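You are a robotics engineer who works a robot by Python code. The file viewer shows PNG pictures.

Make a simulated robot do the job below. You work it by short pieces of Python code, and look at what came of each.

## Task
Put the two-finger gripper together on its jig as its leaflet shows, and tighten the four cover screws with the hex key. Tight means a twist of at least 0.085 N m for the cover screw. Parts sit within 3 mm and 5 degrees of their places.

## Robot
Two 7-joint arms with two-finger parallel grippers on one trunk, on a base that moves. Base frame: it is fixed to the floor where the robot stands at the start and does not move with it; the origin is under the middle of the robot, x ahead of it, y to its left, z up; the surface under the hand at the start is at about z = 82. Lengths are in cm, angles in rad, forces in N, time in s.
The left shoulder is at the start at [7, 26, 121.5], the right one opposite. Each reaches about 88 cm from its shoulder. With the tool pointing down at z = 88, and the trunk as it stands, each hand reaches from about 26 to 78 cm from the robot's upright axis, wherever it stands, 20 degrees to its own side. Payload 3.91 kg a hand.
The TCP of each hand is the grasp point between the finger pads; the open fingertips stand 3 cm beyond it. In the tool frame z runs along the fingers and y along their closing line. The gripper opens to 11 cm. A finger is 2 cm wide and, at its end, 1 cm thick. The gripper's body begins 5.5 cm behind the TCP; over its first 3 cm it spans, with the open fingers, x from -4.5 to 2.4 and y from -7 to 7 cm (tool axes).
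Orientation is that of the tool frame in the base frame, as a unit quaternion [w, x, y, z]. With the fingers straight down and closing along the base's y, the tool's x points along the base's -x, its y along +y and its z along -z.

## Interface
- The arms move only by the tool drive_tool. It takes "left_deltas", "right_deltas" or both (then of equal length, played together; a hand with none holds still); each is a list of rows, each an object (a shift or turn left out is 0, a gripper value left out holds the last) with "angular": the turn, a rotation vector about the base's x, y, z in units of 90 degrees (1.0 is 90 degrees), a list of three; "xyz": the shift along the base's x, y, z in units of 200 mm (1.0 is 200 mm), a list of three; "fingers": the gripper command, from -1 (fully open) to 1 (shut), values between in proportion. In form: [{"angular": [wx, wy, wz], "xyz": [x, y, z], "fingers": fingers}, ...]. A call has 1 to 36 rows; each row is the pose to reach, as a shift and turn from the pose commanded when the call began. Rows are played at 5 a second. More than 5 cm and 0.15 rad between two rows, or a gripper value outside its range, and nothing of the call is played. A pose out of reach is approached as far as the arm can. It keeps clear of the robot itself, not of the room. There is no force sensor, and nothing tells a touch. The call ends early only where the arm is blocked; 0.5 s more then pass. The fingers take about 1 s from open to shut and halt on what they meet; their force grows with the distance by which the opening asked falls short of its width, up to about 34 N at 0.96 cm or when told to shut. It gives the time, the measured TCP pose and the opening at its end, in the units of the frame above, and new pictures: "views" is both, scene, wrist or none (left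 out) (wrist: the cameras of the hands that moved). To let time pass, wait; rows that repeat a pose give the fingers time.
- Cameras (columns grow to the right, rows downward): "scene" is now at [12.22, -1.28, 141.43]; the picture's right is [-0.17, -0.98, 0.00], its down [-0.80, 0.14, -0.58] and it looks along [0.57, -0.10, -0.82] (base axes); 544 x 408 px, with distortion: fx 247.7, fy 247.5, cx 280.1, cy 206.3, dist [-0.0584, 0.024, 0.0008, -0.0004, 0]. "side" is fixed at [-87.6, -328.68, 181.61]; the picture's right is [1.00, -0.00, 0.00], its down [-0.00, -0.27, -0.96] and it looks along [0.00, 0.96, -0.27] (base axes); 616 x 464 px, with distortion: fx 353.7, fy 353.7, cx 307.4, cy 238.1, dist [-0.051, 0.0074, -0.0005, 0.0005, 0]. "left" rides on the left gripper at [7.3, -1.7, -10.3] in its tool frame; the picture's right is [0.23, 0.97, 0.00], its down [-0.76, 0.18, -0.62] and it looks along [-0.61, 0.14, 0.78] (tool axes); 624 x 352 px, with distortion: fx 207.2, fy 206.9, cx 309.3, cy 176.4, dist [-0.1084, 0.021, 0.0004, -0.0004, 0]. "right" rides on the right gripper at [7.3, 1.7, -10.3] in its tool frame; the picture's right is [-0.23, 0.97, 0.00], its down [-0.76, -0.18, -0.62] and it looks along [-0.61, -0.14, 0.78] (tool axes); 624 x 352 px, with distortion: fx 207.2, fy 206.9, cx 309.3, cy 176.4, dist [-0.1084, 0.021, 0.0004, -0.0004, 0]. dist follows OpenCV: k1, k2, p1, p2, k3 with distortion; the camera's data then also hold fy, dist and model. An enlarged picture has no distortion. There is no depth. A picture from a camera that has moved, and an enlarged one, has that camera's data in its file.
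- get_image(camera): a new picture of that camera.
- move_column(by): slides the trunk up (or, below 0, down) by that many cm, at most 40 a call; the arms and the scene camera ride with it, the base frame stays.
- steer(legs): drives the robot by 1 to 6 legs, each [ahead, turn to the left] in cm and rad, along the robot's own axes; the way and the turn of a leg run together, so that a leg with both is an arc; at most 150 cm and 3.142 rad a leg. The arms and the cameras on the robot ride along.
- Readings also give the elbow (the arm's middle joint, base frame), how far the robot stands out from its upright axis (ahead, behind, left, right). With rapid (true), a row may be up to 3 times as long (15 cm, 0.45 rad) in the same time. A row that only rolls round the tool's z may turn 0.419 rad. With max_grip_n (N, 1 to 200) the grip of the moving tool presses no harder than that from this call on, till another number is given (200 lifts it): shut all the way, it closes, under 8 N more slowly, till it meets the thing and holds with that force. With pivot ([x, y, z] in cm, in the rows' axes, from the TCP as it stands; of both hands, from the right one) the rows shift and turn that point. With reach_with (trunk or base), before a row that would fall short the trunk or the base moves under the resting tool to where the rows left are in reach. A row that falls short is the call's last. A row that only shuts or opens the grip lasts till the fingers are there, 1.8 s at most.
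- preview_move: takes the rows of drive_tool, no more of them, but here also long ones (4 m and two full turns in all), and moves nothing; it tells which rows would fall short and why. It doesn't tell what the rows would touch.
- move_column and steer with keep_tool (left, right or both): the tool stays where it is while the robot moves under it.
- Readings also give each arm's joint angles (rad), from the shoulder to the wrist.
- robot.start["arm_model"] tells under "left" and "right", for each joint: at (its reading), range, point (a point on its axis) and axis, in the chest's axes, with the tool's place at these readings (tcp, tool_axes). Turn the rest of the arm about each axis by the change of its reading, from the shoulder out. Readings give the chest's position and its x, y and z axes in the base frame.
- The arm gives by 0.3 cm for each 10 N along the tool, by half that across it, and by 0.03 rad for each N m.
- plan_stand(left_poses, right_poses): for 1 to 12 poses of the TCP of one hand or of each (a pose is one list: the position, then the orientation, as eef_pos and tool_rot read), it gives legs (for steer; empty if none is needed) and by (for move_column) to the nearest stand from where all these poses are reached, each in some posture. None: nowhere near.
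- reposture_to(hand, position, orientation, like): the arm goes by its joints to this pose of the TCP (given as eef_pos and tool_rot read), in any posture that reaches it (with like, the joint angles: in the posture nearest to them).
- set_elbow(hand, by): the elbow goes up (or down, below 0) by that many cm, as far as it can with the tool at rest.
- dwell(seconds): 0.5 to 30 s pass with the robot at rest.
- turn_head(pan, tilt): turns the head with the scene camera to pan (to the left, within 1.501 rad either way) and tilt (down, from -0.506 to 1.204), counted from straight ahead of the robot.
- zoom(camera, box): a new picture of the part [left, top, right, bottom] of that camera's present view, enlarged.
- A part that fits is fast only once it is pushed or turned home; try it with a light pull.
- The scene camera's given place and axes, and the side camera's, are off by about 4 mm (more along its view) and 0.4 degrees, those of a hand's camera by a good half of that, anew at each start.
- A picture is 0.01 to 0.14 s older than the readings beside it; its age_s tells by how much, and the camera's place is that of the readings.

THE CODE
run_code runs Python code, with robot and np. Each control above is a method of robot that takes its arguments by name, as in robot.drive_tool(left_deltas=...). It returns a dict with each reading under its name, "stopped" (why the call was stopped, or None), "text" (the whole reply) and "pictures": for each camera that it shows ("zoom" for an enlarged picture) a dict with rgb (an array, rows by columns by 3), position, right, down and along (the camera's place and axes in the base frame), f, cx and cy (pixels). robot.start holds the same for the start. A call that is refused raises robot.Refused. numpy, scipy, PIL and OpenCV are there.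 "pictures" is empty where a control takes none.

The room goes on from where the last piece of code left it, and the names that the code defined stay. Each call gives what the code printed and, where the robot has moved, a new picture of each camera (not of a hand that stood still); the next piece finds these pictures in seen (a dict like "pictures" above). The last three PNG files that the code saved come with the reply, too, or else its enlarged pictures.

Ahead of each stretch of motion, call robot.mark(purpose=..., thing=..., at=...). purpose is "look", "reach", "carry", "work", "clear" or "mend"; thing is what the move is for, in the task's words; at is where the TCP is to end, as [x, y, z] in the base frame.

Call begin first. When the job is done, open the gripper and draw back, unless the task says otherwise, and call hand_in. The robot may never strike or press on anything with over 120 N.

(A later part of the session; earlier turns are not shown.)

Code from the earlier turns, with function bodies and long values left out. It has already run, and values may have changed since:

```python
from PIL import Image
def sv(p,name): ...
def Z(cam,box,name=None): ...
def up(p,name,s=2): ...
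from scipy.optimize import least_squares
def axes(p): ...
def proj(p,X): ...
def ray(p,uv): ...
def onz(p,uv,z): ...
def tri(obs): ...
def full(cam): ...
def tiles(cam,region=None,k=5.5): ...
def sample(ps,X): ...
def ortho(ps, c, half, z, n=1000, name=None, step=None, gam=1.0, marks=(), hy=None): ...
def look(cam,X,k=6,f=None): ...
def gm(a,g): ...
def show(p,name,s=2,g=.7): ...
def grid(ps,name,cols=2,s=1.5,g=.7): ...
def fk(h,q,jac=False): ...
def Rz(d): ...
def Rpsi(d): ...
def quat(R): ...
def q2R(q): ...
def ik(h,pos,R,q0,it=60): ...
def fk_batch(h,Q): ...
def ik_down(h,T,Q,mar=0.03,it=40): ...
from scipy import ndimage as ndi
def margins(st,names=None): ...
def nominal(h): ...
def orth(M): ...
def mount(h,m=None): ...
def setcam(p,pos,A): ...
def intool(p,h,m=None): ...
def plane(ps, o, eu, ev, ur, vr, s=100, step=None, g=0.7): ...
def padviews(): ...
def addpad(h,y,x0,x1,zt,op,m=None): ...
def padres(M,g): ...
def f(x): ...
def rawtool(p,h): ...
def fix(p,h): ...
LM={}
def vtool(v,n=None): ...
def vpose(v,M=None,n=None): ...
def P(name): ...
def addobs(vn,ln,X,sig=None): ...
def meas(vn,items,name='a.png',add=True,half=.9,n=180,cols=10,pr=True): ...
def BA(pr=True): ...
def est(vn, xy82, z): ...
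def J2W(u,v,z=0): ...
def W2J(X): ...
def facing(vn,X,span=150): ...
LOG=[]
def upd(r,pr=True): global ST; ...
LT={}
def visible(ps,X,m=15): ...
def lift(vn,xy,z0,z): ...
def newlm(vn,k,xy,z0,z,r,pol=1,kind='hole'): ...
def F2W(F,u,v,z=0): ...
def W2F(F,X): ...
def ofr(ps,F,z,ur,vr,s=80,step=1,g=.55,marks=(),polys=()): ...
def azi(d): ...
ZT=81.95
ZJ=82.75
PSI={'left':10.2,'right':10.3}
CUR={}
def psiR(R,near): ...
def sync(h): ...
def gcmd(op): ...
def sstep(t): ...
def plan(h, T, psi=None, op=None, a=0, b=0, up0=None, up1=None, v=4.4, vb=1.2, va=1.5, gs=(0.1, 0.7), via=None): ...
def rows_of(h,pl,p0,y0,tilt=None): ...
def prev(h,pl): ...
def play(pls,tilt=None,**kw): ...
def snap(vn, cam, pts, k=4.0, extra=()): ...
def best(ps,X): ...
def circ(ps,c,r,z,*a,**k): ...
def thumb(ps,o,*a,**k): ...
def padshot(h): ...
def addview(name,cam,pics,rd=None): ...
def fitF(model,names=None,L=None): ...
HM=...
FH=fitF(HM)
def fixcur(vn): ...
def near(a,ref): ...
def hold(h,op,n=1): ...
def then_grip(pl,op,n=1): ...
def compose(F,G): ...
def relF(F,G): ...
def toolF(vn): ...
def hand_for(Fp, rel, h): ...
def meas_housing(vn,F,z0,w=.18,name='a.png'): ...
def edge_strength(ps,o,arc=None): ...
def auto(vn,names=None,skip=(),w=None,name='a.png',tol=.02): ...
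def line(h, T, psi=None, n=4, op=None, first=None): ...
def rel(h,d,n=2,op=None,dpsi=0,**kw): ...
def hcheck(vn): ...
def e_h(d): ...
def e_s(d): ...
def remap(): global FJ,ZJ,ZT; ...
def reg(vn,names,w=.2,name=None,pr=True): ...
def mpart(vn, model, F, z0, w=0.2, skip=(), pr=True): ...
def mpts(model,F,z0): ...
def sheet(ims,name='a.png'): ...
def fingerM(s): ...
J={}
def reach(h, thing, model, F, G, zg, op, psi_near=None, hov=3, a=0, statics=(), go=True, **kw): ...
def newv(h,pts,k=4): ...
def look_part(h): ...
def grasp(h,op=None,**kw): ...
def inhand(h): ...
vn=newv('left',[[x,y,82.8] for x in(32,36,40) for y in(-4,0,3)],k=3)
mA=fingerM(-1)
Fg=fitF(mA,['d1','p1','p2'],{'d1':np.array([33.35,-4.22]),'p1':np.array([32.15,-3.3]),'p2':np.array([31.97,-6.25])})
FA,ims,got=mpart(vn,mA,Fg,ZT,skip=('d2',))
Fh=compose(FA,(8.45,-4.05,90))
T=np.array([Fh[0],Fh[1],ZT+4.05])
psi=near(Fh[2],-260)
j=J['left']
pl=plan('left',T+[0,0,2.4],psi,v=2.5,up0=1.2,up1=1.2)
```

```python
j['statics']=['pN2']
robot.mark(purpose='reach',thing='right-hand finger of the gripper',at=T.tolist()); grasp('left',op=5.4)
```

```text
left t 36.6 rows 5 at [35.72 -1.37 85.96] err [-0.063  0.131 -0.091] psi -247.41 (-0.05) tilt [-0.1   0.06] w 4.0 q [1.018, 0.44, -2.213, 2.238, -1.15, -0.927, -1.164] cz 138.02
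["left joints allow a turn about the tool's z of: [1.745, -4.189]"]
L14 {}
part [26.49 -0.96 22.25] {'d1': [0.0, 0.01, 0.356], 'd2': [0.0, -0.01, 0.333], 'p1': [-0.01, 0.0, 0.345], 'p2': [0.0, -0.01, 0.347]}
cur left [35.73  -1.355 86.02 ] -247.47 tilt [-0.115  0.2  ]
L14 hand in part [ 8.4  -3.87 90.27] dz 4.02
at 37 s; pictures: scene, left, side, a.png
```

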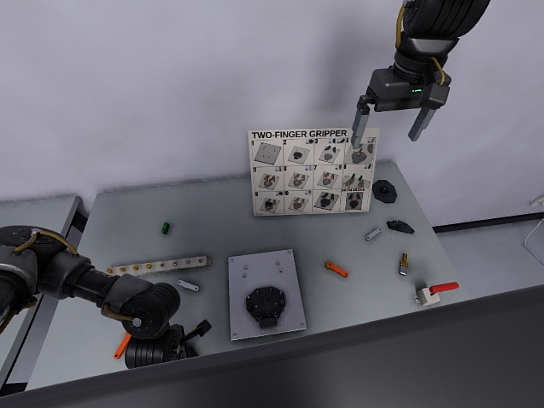

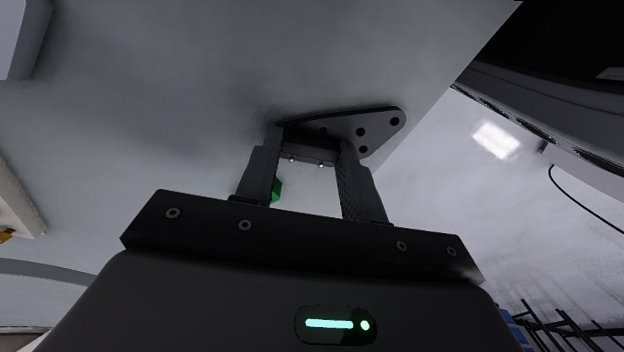

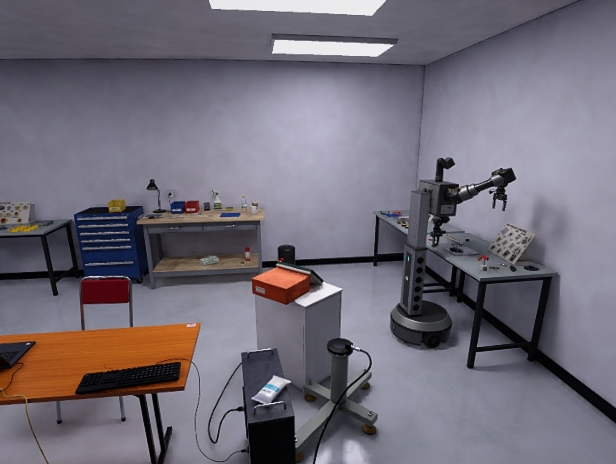

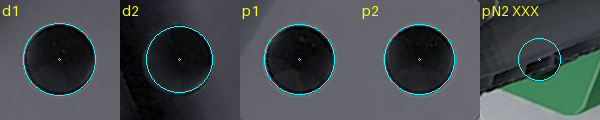

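```python
HMOD={**{k:(HM[k][0],HM[k][1],2.22,.68,0) for k in HM if k[:2]=='hb'},**{k:(HM[k][0],HM[k][1],2.76,.3,-1) for k in HM if k[:2]=='hp'}}
FHT=compose(FJ,(-4.47,0,0))
JS=['dL1','dL2','dR1','dR2','bFL','bFR','bNL','bNR']
vn=newv('scene',[LM[k] for k in JS+['oB1','oB2','gB1','gB2']]+mpts(HMOD,FHT,ZJ),k=6)
i0=reg(vn,JS+['oB1','oB2','gB1','gB2'])
FHP,ims,got=mpart(vn,HMOD,FHT,ZJ); print('housing vs nominal',np.round(relF(FHT,FHP),3))
def sethousing():
    for k,m in HMOD.items():
        LM['P'+k]=F2W(FHP,m[0],m[1],ZJ+m[2]); LT['P'+k]=(m[3],m[4],'boss' if k[1]=='b' else 'tip')
sethousing(); HS=['P'+k for k in HMOD]
def carry(h,Ft,z0t,gap,statics,psi_near=None,a=3,b=1,go=True,**kw):
    j=J[h]; j.update(Ft=Ft,z0t=z0t,statics=statics); o,psi=hand_for(Ft,j['rel'],h)
    if psi_near is not None: psi=near(psi,psi_near)
    T=np.array([*o,z0t+j['dz']]); pl=plan(h,T+[0,0,gap],psi,a=a,b=b,**kw); j['pl']=pl
    txt=prev(h,np.r_[pl,[[*T,psi,pl[-1,4]]]]); print(len(pl),'rows;',txt,'top',pl[:,2].max().round(1))
    if go and txt.startswith('every'):
        robot.mark(purpose='carry',thing=j['thing'],at=T.tolist()); play({h:pl}); look_held(h)
def look_held(h,extra=(),skip=(),name='a.png'):
    j=J[h]; F=compose((*CUR[h][:2],PSI[h]),j['rel']); z0=CUR[h][2]-j['dz']
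    vn=newv(h,mpts(j['model'],F,z0)+[LM[k] for k in j['statics']]+list(extra)); j['vn']=vn
    i0=reg(vn,j['statics']); Ft,zt=toolF(vn); fixcur(vn)
    Fm,ims,got=mpart(vn,j['model'],compose(Ft,j['rel']),zt-j['dz'],skip=skip); sheet(ims+i0,name)
    r=relF(Ft,Fm); print(vn,'shift in hand',np.round(relF(compose(Ft,j['rel']),Fm),2),'gap %.2f'%(zt-j['dz']-j['z0t']))
    j['rel']=r; j['F']=Fm
    print('  off target',{k:(F2W(Fm,*m[:2])-F2W(j['Ft'],*m[:2]))[:2].round(2).tolist() for k,m in j['model'].items()})
def lower(h,over=.12,n=None,**kw):
    j=J[h]; o,psi=hand_for(j['Ft'],j['rel'],h); T=np.array([*o,j['z0t']+j['dz']-over]); n=n or max(3,int(np.ceil((CUR[h][2]-T[2])/.4)))
    pl=line(h,T,psi,n=n,first=1); j['Tend']=T; play({h:pl},**kw)
carry('left',FJ,ZJ,1.4,HS+['bFR','bFL','dL1','dL2','oB1','oB2','bNR'],a=3,b=1.5,up0=8,up1=7)
```

```text
S15 {'dL1': [-0.0, -0.0], 'dL2': [0.01, 0.0], 'dR1': [0.01, -0.0], 'dR2': [0.01, -0.0], 'bFL': [-0.03, -0.01], 'bNL': [-0.01, 0.02], 'bNR': [0.01, -0.03], 'oB1': [0.01, 0.01], 'oB2': [0.01, 0.01], 'gB1': [0.02, 0.01], 'gB2': [0.01, 0.01]}
reg [-0.01  0.01  0.  ] [ 0.   -0.   -0.02] maxres 0.7
part [ 48.87 -21.2    8.59] {'hb1L': [0.03, 0.02, 0.679], 'hb1R': [-0.0, -0.0, 0.697], 'hb2L': [0.0, -0.01, 0.691], 'hb2R': [0.01, -0.01, 0.693], 'hp1L': [-0.01, 0.0, 0.297], 'hp1R': [-0.0, -0.0, 0.295], 'hp2L': [-0.02, 0.0, 0.297], 'hp2R': [-0.0, -0.0, 0.296]}
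housing vs nominal [ 0.005 -0.011  0.434]
14 rows; every row is in reach top 95.1
left t 39.9 rows 14 at [ 62.03 -23.17  88.35] err [-0.129  0.02  -0.07 ] psi -261.40 (0.17) tilt [ 0.09 -0.07] w 4.0 q [1.29, -0.206, -2.079, 1.312, -1.07, -0.157, -1.623] cz 138.03
["left joints allow a turn about the tool's z of: [1.571, -4.887]"]
L16 {'Phb1R': [0.07, -0.07], 'Phb2R': [0.07, -0.08], 'Php1L': [0.02, 0.1], 'Php1R': [0.05, -0.08], 'Php2R': [0.05, -0.06], 'bFR': [-0.01, -0.01], 'dL1': [0.0, -0.1], 'dL2': [-0.01, -0.1], 'bNR': [0.04, -0.06]}
reg [0.   0.03 0.05] [ 0.03 -0.02 -0.08] maxres 5.8
cur left [ 62.07  -23.197  88.39 ] -261.5 tilt [ 0.135 -0.038]
part [  53.2   -20.56 -351.82] {'d1': [-0.01, 0.01, 0.339], 'd2': [0.02, -0.0, 0.307], 'p1': [-0.02, -0.0, 0.328]}
L16 shift in hand [ 0.    0.01 -0.05] gap 1.37
  off target {'d1': [-0.09, -0.01], 'd2': [-0.09, -0.01], 'p1': [-0.09, -0.01], 'p2': [-0.08, -0.01]}
at 40 s; pictures: scene, left, side, a.png
```

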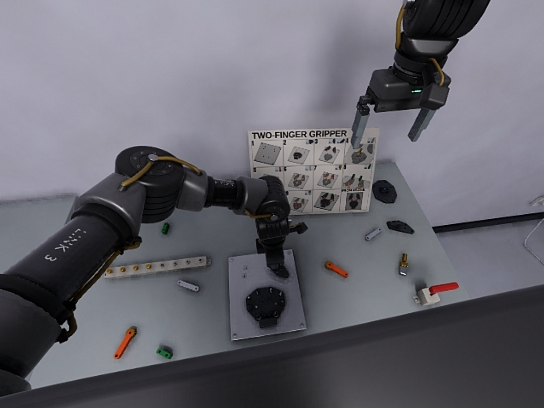

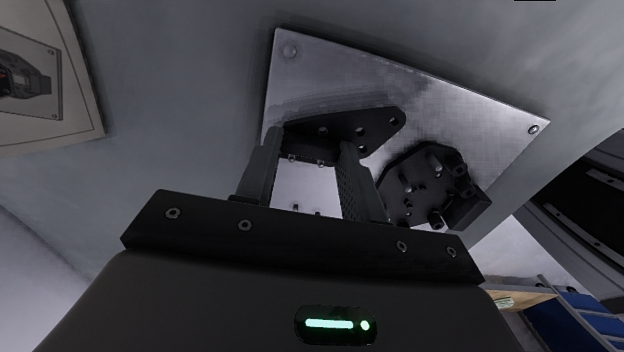

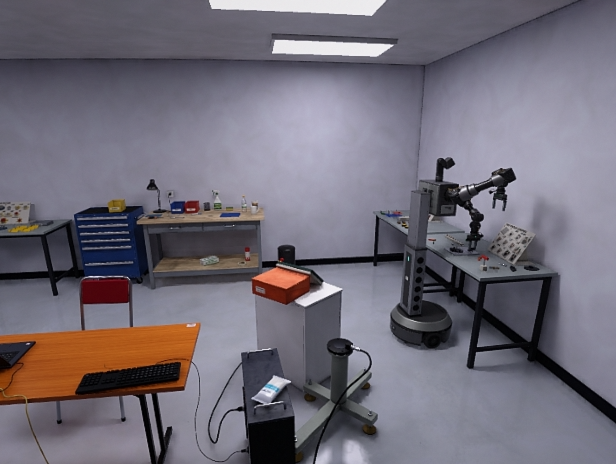

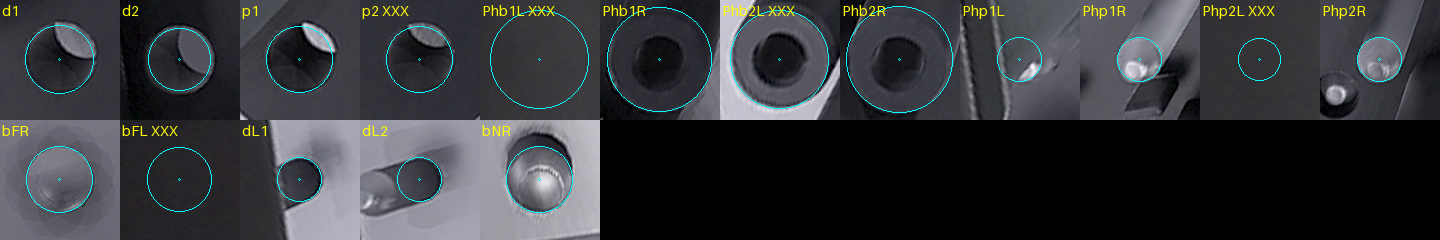

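```python
lower('left'); look_held('left')
```

```text
left t 40.9 rows 4 at [ 62.22 -23.16  87.07] err [0.063 0.029 0.17 ] psi -261.40 (0.12) tilt [ 0.01 -0.16] w 4.0 q [1.264, -0.216, -2.1, 1.262, -1.047, -0.152, -1.653] cz 138.04
["left joints allow a turn about the tool's z of: [1.571, -4.887]"]
L17 {'Phb1R': [-0.02, -0.05], 'Php1R': [-0.03, -0.03], 'Php2R': [-0.03, -0.04], 'bFR': [0.02, -0.01]}
reg [ 0.    0.04 -0.02] [-0.    0.   -0.05] maxres 0.5
cur left [ 62.173 -23.193  86.998] -261.44 tilt [-0.037 -0.069]
part [  53.28  -20.6  -351.54] {'d1': [0.01, 0.0, 0.355], 'p1': [-0.0, -0.0, 0.347], 'p2': [-0.0, 0.0, 0.343]}
L17 shift in hand [-0.03 -0.03  0.23] gap -0.02
  off target {'d1': [0.01, -0.02], 'd2': [0.01, -0.0], 'p1': [0.0, -0.02], 'p2': [0.02, -0.03]}
at 41 s; pictures: scene, left, side, a.png
```

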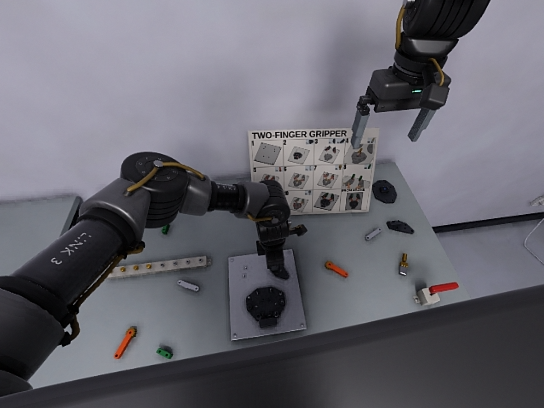

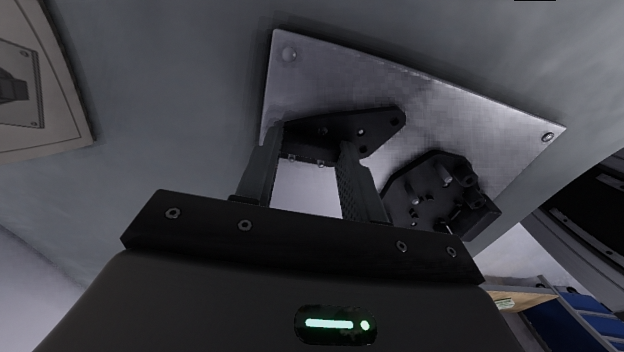

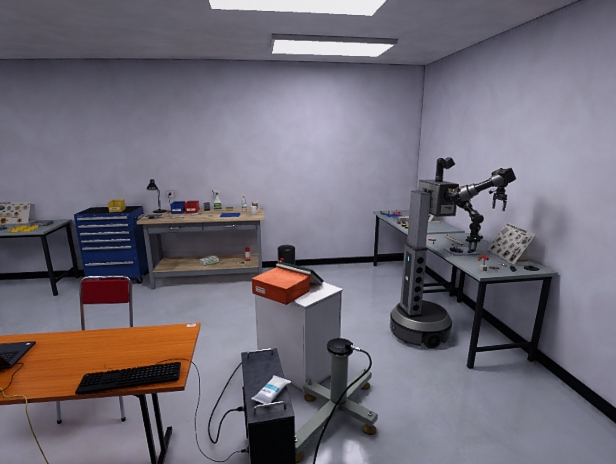

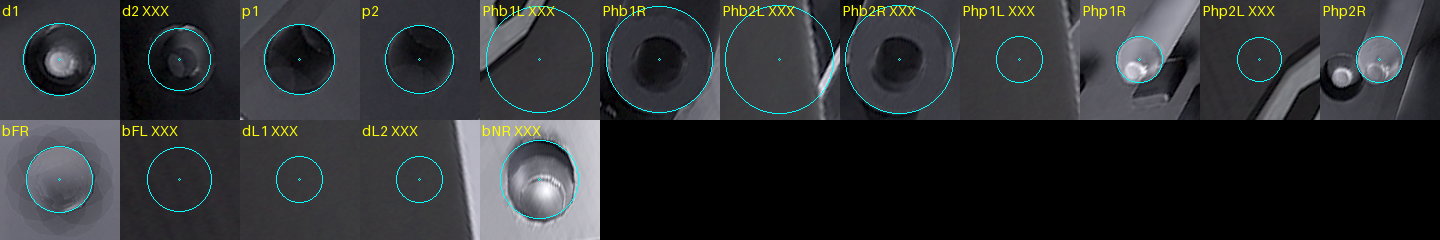

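```python
def addplaced(pre,model,F,z0,kind='hole'):
    for k,m in model.items(): LM[pre+k]=F2W(F,m[0],m[1],z0+m[2]); LT[pre+k]=(m[3],m[4],kind)
    return [pre+k for k in model]
FAP=J['left']['F']; AS=addplaced('A',{k:fingerM(-1)[k] for k in('p1','p2')},FAP,ZJ)
def release(h,op,up=.08):
    robot.mark(purpose='clear',thing=J[h]['thing'],at=(CUR[h]+[0,0,3]).tolist())
    pl=hold(h,op); pl[:,2]+=up; play({h:pl})
LINK={'h1':(0,0,1.2,.345,1),'h2':(5.8,0,1.2,.345,1)}
def linkF(a,b): return fitF(LINK,['h1','h2'],{'h1':LM[a],'h2':LM[b]})
release('left',5.3)
reach('left','gear link',LINK,linkF('oA1','oA2'),(3.2,0,0),.25,3.4,psi_near=-200,hov=4,a=2.5,up0=5,up1=4,statics=['pN1','pN2'],gs=(.3,.8))
```

```text
left t 41.6 rows 1 at [ 62.15 -23.2   86.96] err [-0.023 -0.007 -0.118] psi -261.40 (0.04) tilt [ 0.01 -0.16] w 5.31 q [1.262, -0.216, -2.1, 1.258, -1.045, -0.152, -1.655] cz 138.03
["left joints allow a turn about the tool's z of: [1.571, -4.887]"]
16 rows; every row is in reach
left t 45.2 rows 16 at [38.15 16.96 89.18] err [-0.046 -0.109 -0.071] psi -197.83 (-0.05) tilt [-0.02 -0.11] w 3.4 q [1.138, 1.145, -2.094, 2.176, -0.826, -0.628, -1.234] cz 137.96
["left joints allow a turn about the tool's z of: [1.745, -4.189]"]
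L18 {'pN1': [0.02, -0.01], 'pN2': [0.02, -0.0]}
reg [-0.02  0.01  0.  ] [-0.    0.   -0.01] maxres 0.1
part [ 41.25  16.07 162.16] {'h1': [0.01, 0.0, 0.343], 'h2': [-0.01, 0.0, 0.347]}
cur left [38.196 16.983 89.195] -197.93 tilt [-0.092 -0.135]
L18 hand from grasp pose [-0.02  0.07 -0.09]
at 45 s; pictures: scene, left, side, a.png
```

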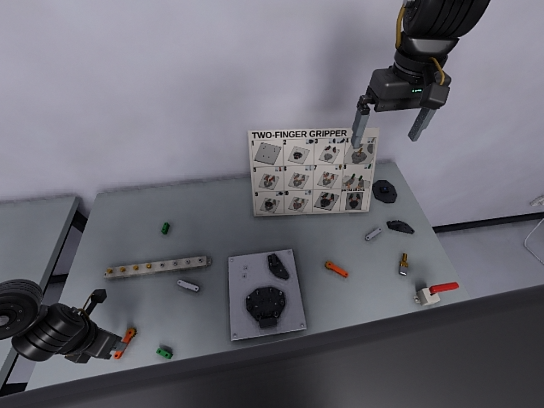

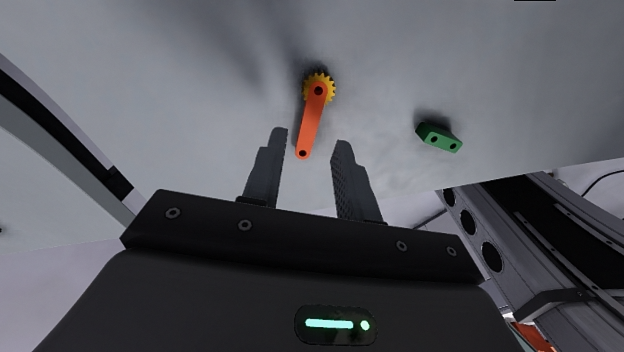

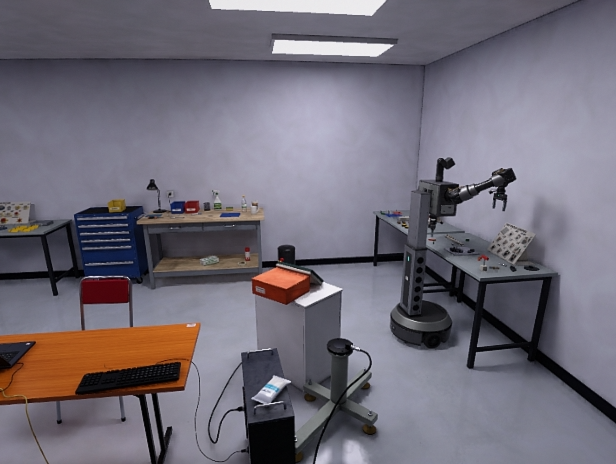

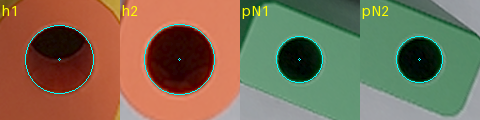

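```python
def fingerM(s): return {'d1':(5.15,5.7*s,.8,.345,1),'d2':(7.75,5.1*s,.8,.345,1),'p1':(4.408,4.397*s,.8,.345,1),'p2':(3.106,7.05*s,.8,.345,1),'t1':(7.36,2.86*s,1.78,.25,-1),'t2':(9.56,2.86*s,1.78,.25,-1)}
FB=fitF(fingerM(1),['d1','d2','p1','p2'],{k:LM['fB'+k] for k in('d1','d2','p1','p2')})
reach('right','left-hand finger of the gripper',fingerM(1),FB,(8.45,4.05,90),1.05,5.8,psi_near=187,hov=3,up1=10,statics=['gB1','gB2'])
```

```text
24 rows; every row is in reach
right t 50.5 rows 24 at [ 75.91 -65.82  89.09] err [-0.12   0.069  0.039] psi 186.88 (0.08) tilt [0.23 0.01] w 5.8 q [1.375, 0.906, -2.147, 1.36, -0.829, 0.019, -1.014] cz 137.92
["right joints allow a turn about the tool's z of: [4.363, -2.094]"]
R19 {'gB1': [0.03, -0.04]}
reg [-0.01  0.02  0.02] [ 0.01  0.01 -0.  ] maxres 0.1
part [ 81.11 -73.8   97.18] {'p1': [0.01, -0.01, 0.349], 't1': [-0.01, 0.01, 0.251], 't2': [0.0, -0.0, 0.251]}
cur right [ 76.091 -65.844  89.116] 187.0 tilt [0.226 0.023]
R19 hand from grasp pose [-0.06 -0.07 -0.18]
at 50 s; pictures: scene, right, side, a.png
```

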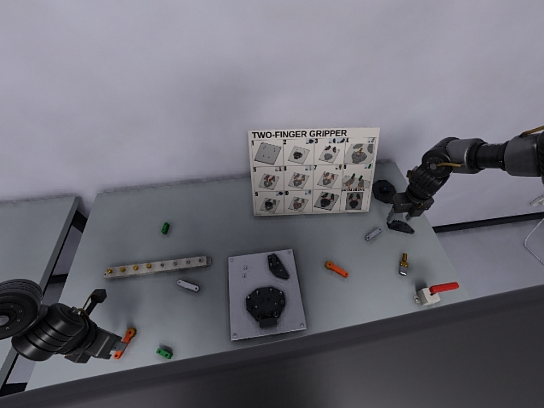

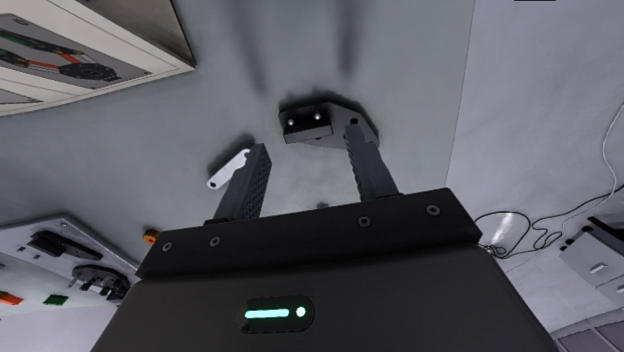

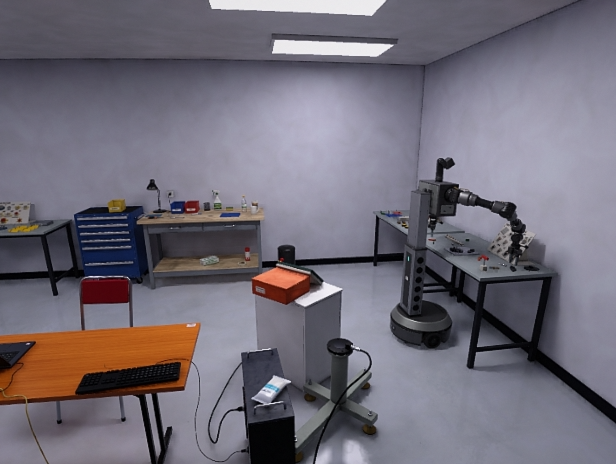

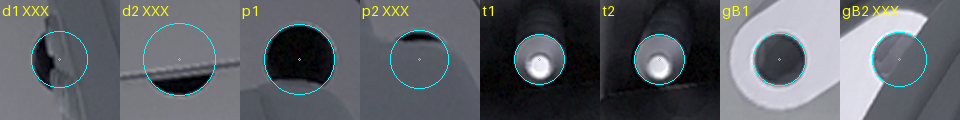

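```python
J['right']['statics']=['gB1']; grasp('right',op=5.3)
```

```text
right t 52.3 rows 6 at [ 75.92 -65.87  86.07] err [-0.118  0.052  0.019] psi 186.88 (-0.30) tilt [0.22 0.13] w 4.03 q [1.302, 0.869, -2.145, 1.278, -0.771, 0.035, -1.035] cz 137.92
["right joints allow a turn about the tool's z of: [4.538, -2.094]"]
R20 {'gB1': [-0.05, 0.03]}
reg [ 0.02 -0.   -0.02] [-0.01 -0.01 -0.01] maxres 0.2
part [ 81.07 -73.76  96.9 ] {'p1': [0.01, -0.0, 0.352], 'p2': [0.01, -0.01, 0.349], 't1': [-0.02, -0.01, 0.22], 't2': [-0.01, 0.02, 0.246]}
cur right [ 75.895 -65.917  86.066] 187.0 tilt [0.032 0.018]
R20 hand in part [ 8.41  4.2  90.1 ] dz 4.07
at 52 s; pictures: scene, right, side, a.png
```

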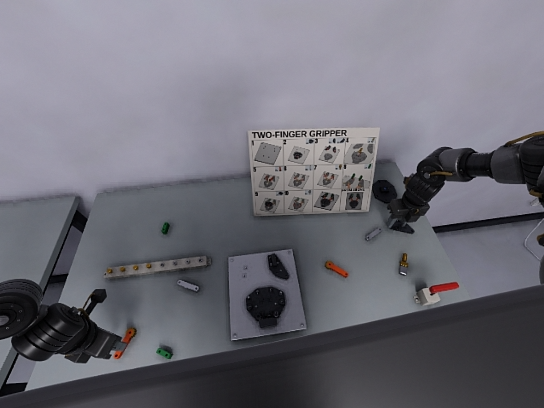

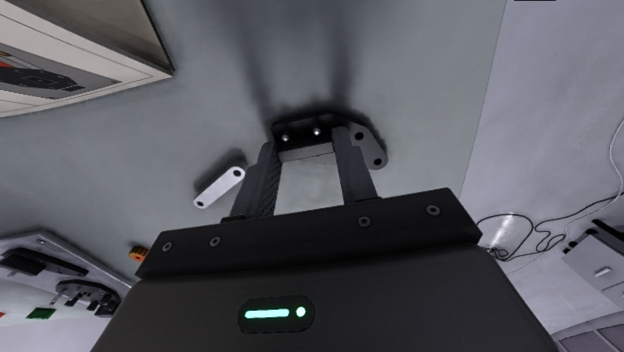

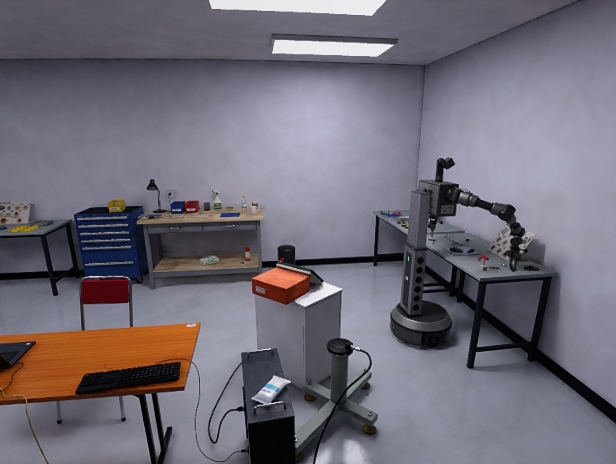

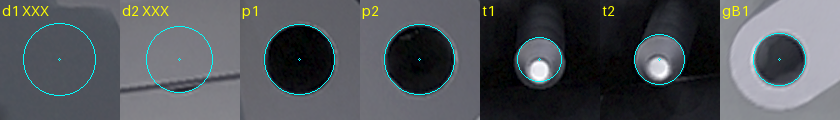

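```python
for k in('fBd1','fBd2','fBp1','fBp2'): LT.pop(k)
carry('right',FJ,ZJ,1.4,HS+AS+['bFL','bNL','rackR','gA1','gA2'],a=3,b=1.5,up0=7,up1=8)
```

```text
18 rows; every row is in reach top 95.2
right t 56.3 rows 18 at [ 61.14 -15.09  88.39] err [ 0.121  0.111 -0.076] psi 98.60 (0.34) tilt [0.06 0.25] w 4.03 q [1.227, -0.133, -1.95, 1.319, -1.164, -0.255, 1.496] cz 138.06
["right joints allow a turn about the tool's z of: [1.571, -4.887]"]
R21 {'Phb1L': [0.01, -0.01], 'Phb2L': [0.07, -0.03], 'Php1L': [0.02, -0.02], 'Php1R': [0.02, -0.01], 'bFL': [-0.0, -0.02], 'bNL': [0.05, 0.0]}
reg [-0.    0.01  0.03] [-0.02  0.04  0.01] maxres 1.1
cur right [ 61.033 -15.141  88.448] 98.44 tilt [0.247 0.192]
part [ 53.35 -20.52   8.53] {'p1': [0.01, -0.02, 0.357], 'p2': [0.01, 0.0, 0.34], 't1': [-0.01, 0.01, 0.248], 't2': [-0.01, 0.01, 0.248]}
R21 shift in hand [ 0.02 -0.01  0.2 ] gap 1.38
  off target {'d1': [0.01, 0.06], 'd2': [0.01, 0.08], 'p1': [0.02, 0.06], 'p2': [0.0, 0.05], 't1': [0.03, 0.08], 't2': [0.03, 0.09]}
at 56 s; pictures: scene, right, side, a.png
```

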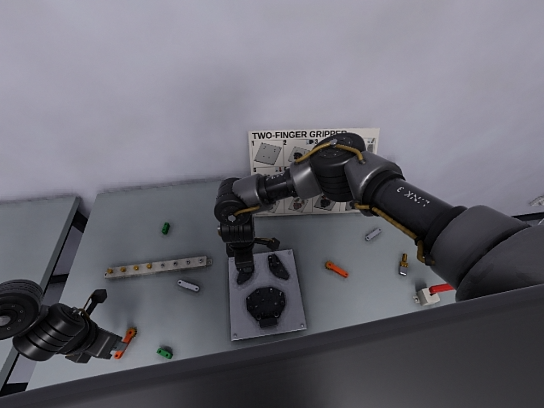

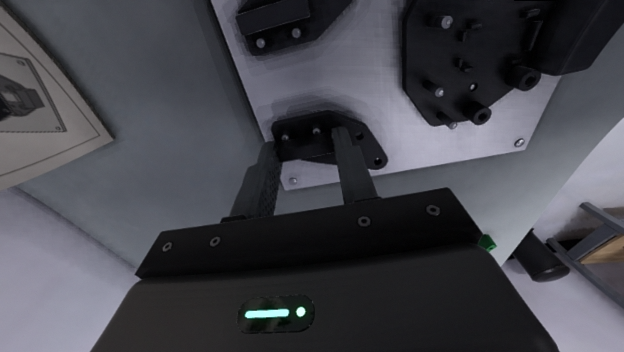

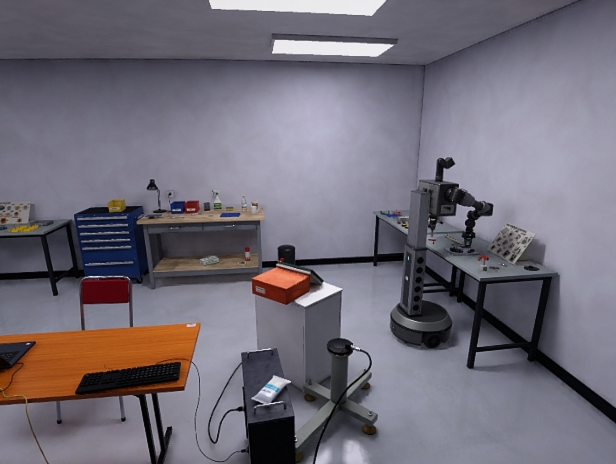

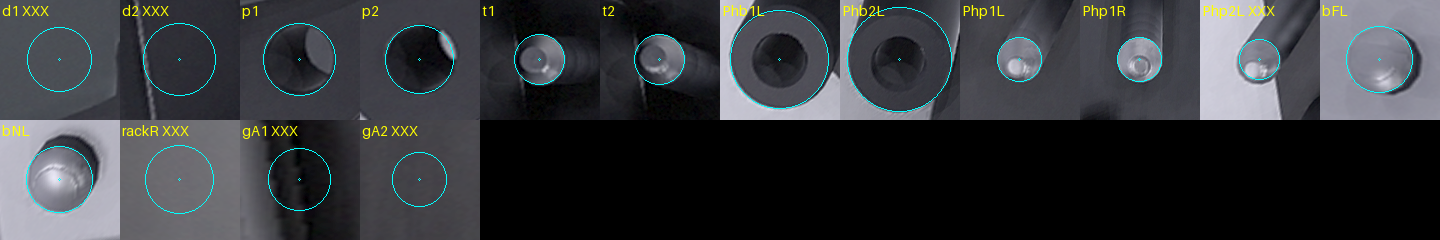

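```python
lower('right'); look_held('right')
FM0=(60.8,-64.7,-17.0)
grid([ofr(P(v),FM0,ZT+1.8,(-3.5,5),(-2.5,2.5),s=85,step=.5,g=.7) for v in('S0','S1','R0','R1')],'b.png',cols=4,s=1)
```

```text
right t 57.4 rows 4 at [ 61.02 -15.18  87.13] err [0.006 0.045 0.184] psi 98.11 (0.05) tilt [-0.01  0.16] w 4.03 q [1.201, -0.141, -1.963, 1.274, -1.141, -0.255, 1.468] cz 138.26
["right joints allow a turn about the tool's z of: [1.745, -4.887]"]
R22 {'Phb1L': [0.1, -0.06], 'Phb2L': [0.12, -0.06], 'Php1L': [0.07, -0.04], 'Php1R': [0.08, -0.02], 'bFL': [0.04, 0.0], 'bNL': [0.1, -0.04]}
reg [-0.04  0.02  0.03] [-0.03  0.05 -0.04] maxres 1.0
cur right [ 61.04  -15.193  87.13 ] 98.17 tilt [0.034 0.123]
part [ 53.32 -20.54   8.29] {'p1': [0.0, -0.01, 0.345], 'p2': [0.02, -0.01, 0.345], 't1': [-0.01, 0.01, 0.249], 't2': [-0.01, 0.0, 0.25]}
R22 shift in hand [-0.01 -0.    0.02] gap 0.06
  off target {'d1': [0.01, 0.03], 'd2': [0.01, 0.03], 'p1': [0.01, 0.02], 'p2': [0.01, 0.02], 't1': [0.02, 0.03], 't2': [0.02, 0.04]}
at 57 s; pictures: scene, right, side, a.png, b.png
```

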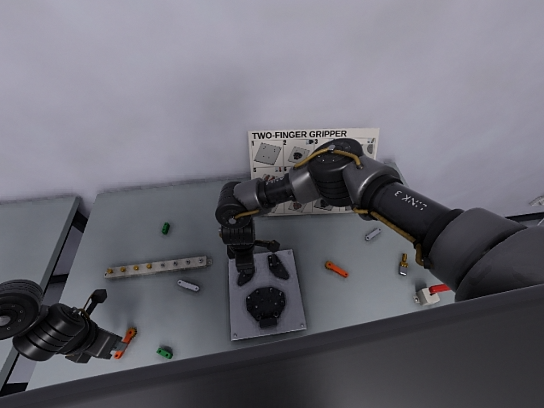

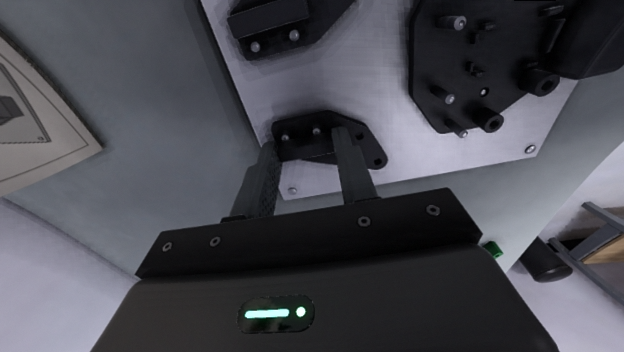

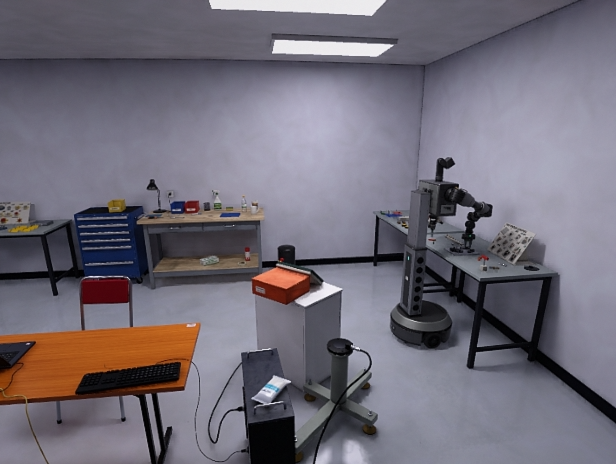

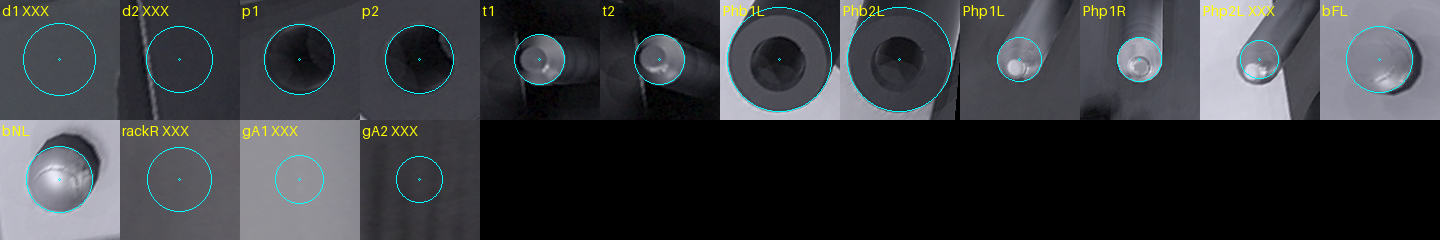

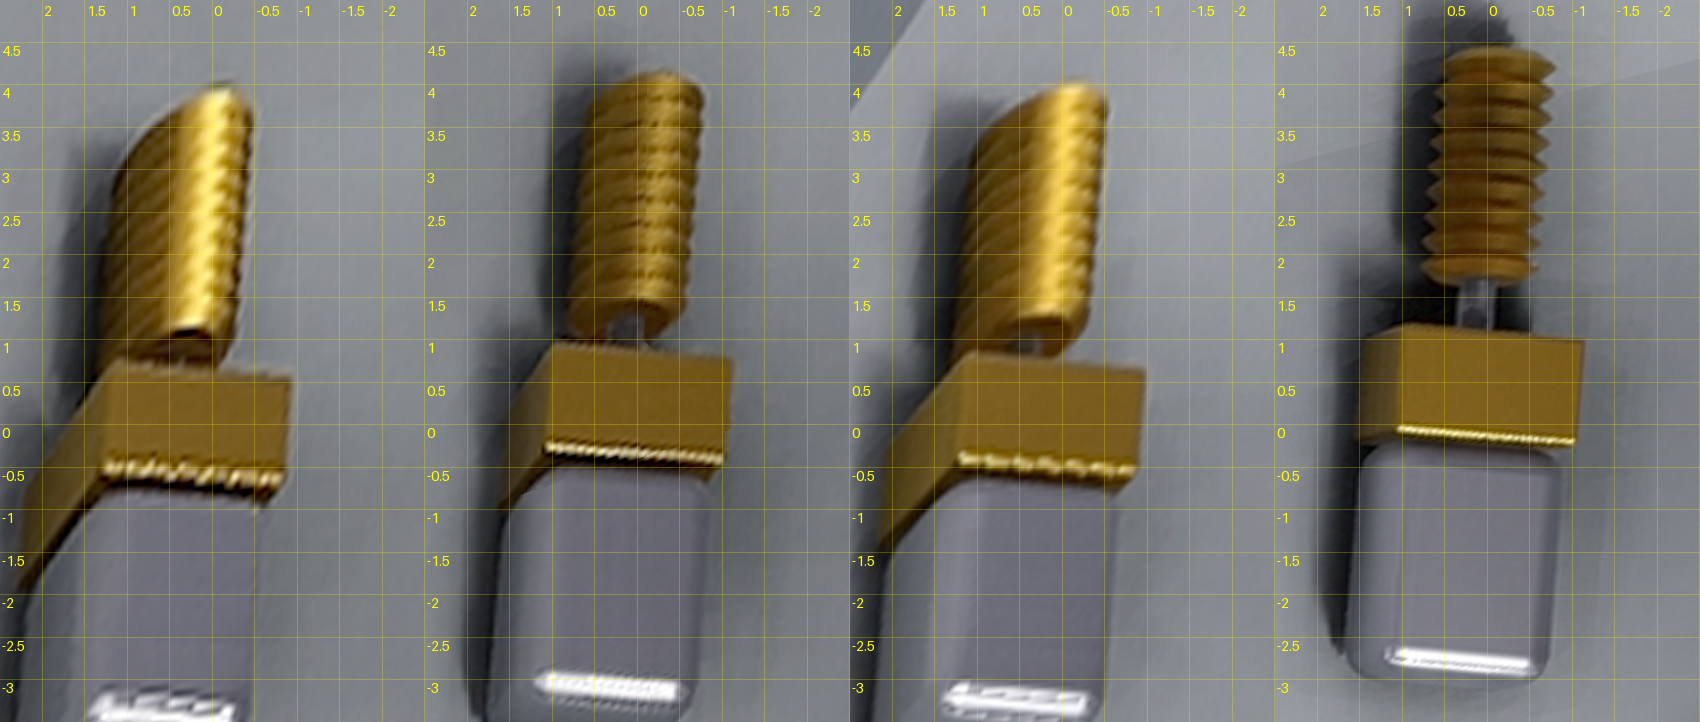

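```python
FBP=J['right']['F']; BS=addplaced('B',{k:fingerM(1)[k] for k in('p1','p2')},FBP,ZJ)
AS+=addplaced('A',{k:fingerM(-1)[k] for k in('t1','t2')},FAP,ZJ,'tip'); BS+=addplaced('B',{k:fingerM(1)[k] for k in('t1','t2')},FBP,ZJ,'tip')
_mpts=mpts
MOT={'c':(-.65,0,1.4,.3,0),'r':(-3.6,0,1.4,.3,0),'w':(2.5,0,1.2,.3,0)}
FM=compose(FM0,(1.115,-.21,-5))
release('right',5.3)
h='right'; Fh=compose(FM,(-2.1,0,180)); psi=near(Fh[2],160); T=np.array([Fh[0],Fh[1],ZT+.4+3])
J[h]=dict(thing='gear motor',model=MOT,F=FM,G=(-2.1,0,180),zg=.4,z0=ZT,statics=['gB1','gB2','keyB'])
pl=plan(h,T+[0,0,3],psi,op=4.2,a=2.5,b=1,up0=6,up1=6,gs=(.3,.8)); print(len(pl),prev(h,np.r_[pl,[[*T,psi,0]]]),pl[:,2].max())
# the hex key's handle, to know its height before working beside it
for v in('S0','S1','R0','R1'): pass
grid([ortho(P(v),(51.3,-69),6,ZT+11,n=450,step=1,gam=.7) for v in('S0','S1','R0')]+[Image.fromarray(gm(look('side',[52,-69,88],k=16)['rgb'],.7)).resize((597,450))],'a.png',cols=4,s=1)
```

```text
right t 58.2 rows 1 at [ 61.13 -15.21  87.07] err [ 0.09  -0.017 -0.14 ] psi 97.87 (-0.30) tilt [ 0.09 -0.08] w 5.32 q [1.201, -0.141, -1.962, 1.271, -1.145, -0.255, 1.471] cz 138.25
["right joints allow a turn about the tool's z of: [1.745, -4.887]"]
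17 every row is in reach 93.98405346394136
at 58 s; pictures: scene, right, side
```

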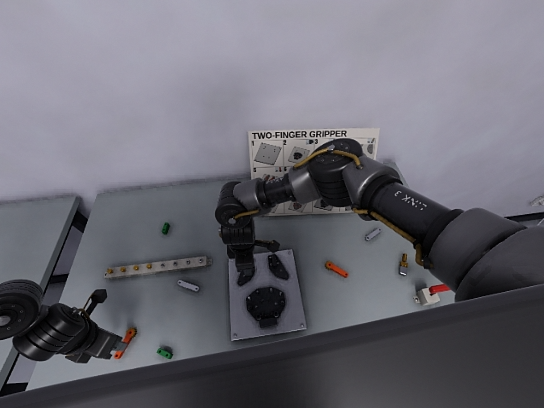

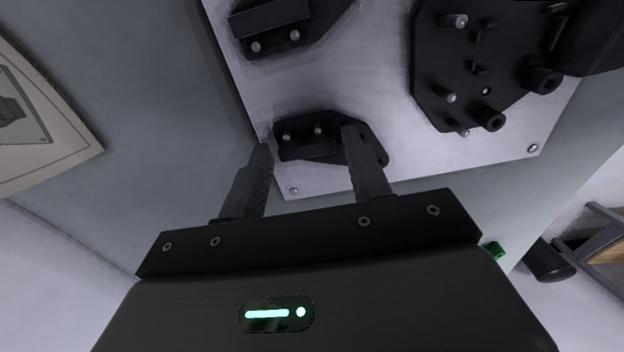

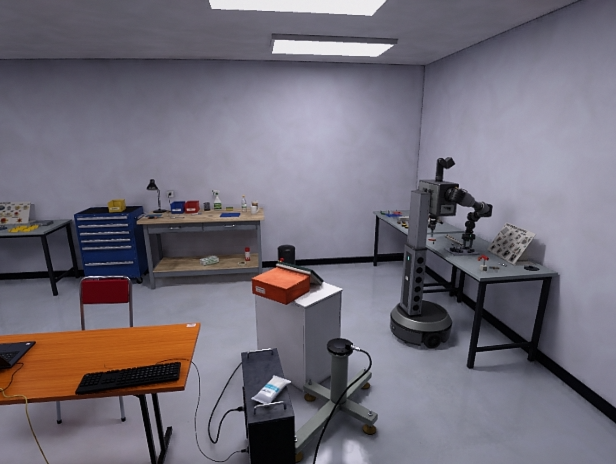

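View /workdir/runs/start0/a.png

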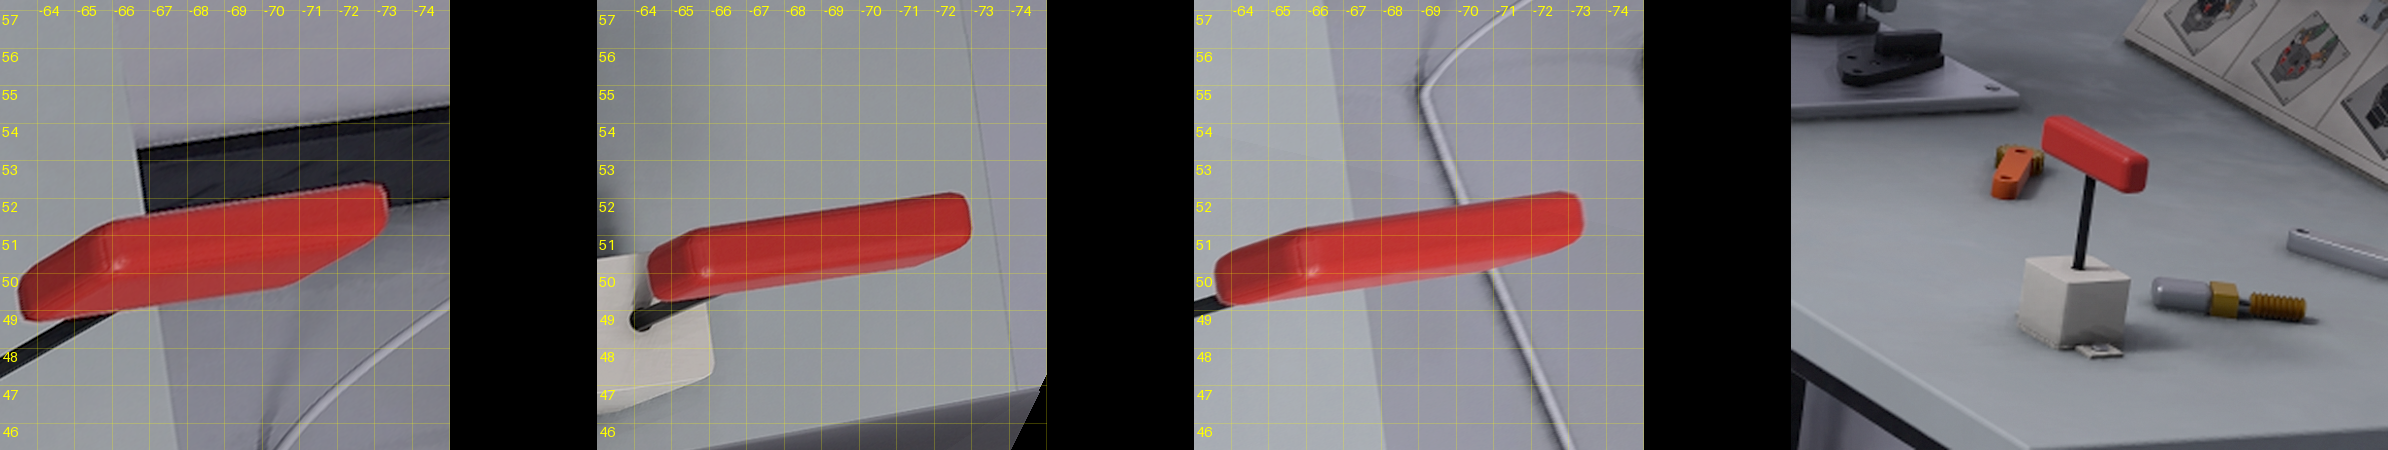

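```python
robot.mark(purpose='reach',thing='gear motor',at=T.tolist()); play({h:pl})
def efit(ps,segs,F,z0,w=.2,it=2,pr=True):
    # segs: (u0,v0,u1,v1,height,polarity); polarity +1: brighter on the left of the segment's direction
    for k in range(it):
        rows=[]
        for si,s in enumerate(segs):
            a,b=np.array(s[:2],float),np.array(s[2:4],float); d=(b-a)/np.linalg.norm(b-a); n=np.array([-d[1],d[0]])
            t=np.linspace(0,1,24); off=np.linspace(-w,w,61); U=a+(b-a)*t[:,None,None]+n*off[None,:,None]
            X=np.zeros(U.shape[:2]+(3,)); X[...,:2]=np.array(F[:2])+U@Rz(F[2])[:2,:2].T; X[...,2]=z0+s[4]
            im=ndi.gaussian_filter(sample(best(ps,X[12,30]),X).astype(float),(1,.012/(off[1]-off[0]),0),mode='nearest'); g=np.gradient(im,axis=1)
            g=np.linalg.norm(g,axis=2) if s[5]==0 else (g@np.array(s[5],float) if np.ndim(s[5]) else s[5]*g.sum(2))
            j=g[:,2:-2].argmax(1)+2
            for i in range(len(t)): q=a+(b-a)*t[i]; rows.append((n[0],n[1],np.radians(-q[1]*n[0]+q[0]*n[1]),off[j[i]],si))
        R=np.array(rows); o=least_squares(lambda x:np.r_[R[:,:3]@x-R[:,3],x*[.01,.01,.001]],np.zeros(3),loss='cauchy',f_scale=.02)
        F=compose(F,o.x); w=max(w*.5,.08)
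    res=-o.fun[:-3]
    if pr: print('edges',np.round(F,2),[(round(float(np.median(res[R[:,4]==i])),3),round(float(res[R[:,4]==i].std()),3)) for i in range(len(segs))])
    return F
vn=newv(h,mpts(MOT,FM,ZT)+[LM[k] for k in('gB1','gB2','keyB')],k=3.5); reg(vn,['gB1','gB2','keyB']); fixcur(vn)
grid([ofr(P(vn),FM,ZT+1.4,(-5,4),(-2.5,2.5),s=100,step=.5,g=.7),ofr(P('L3'),FH,ZT+.8,(-4,2.5),(-2,2),s=138,step=.5,g=.45),ofr(P('L2'),FH,ZT+1.3,(-4,2.5),(-2,2),s=138,step=.5,g=.45)],'b.png',cols=3,s=1)
```

```text
right t 61.8 rows 17 at [ 59.86 -64.61  88.41] err [ 0.002 -0.17   0.009] psi 157.85 (-0.15) tilt [ 0.09 -0.13] w 4.23 q [1.271, 1.154, -2.155, 1.92, -0.77, -0.382, -0.365] cz 138.08
["right joints allow a turn about the tool's z of: [3.316, -2.618]"]
R23 {'gB1': [0.07, -0.01], 'gB2': [0.07, -0.03]}
reg [-0.06  0.03 -0.01] [-0.01  0.01  0.03] maxres 0.3
cur right [ 59.803 -64.494  88.383] 157.92 tilt [ 0.093 -0.046]
at 62 s; pictures: scene, right, side, b.png
```

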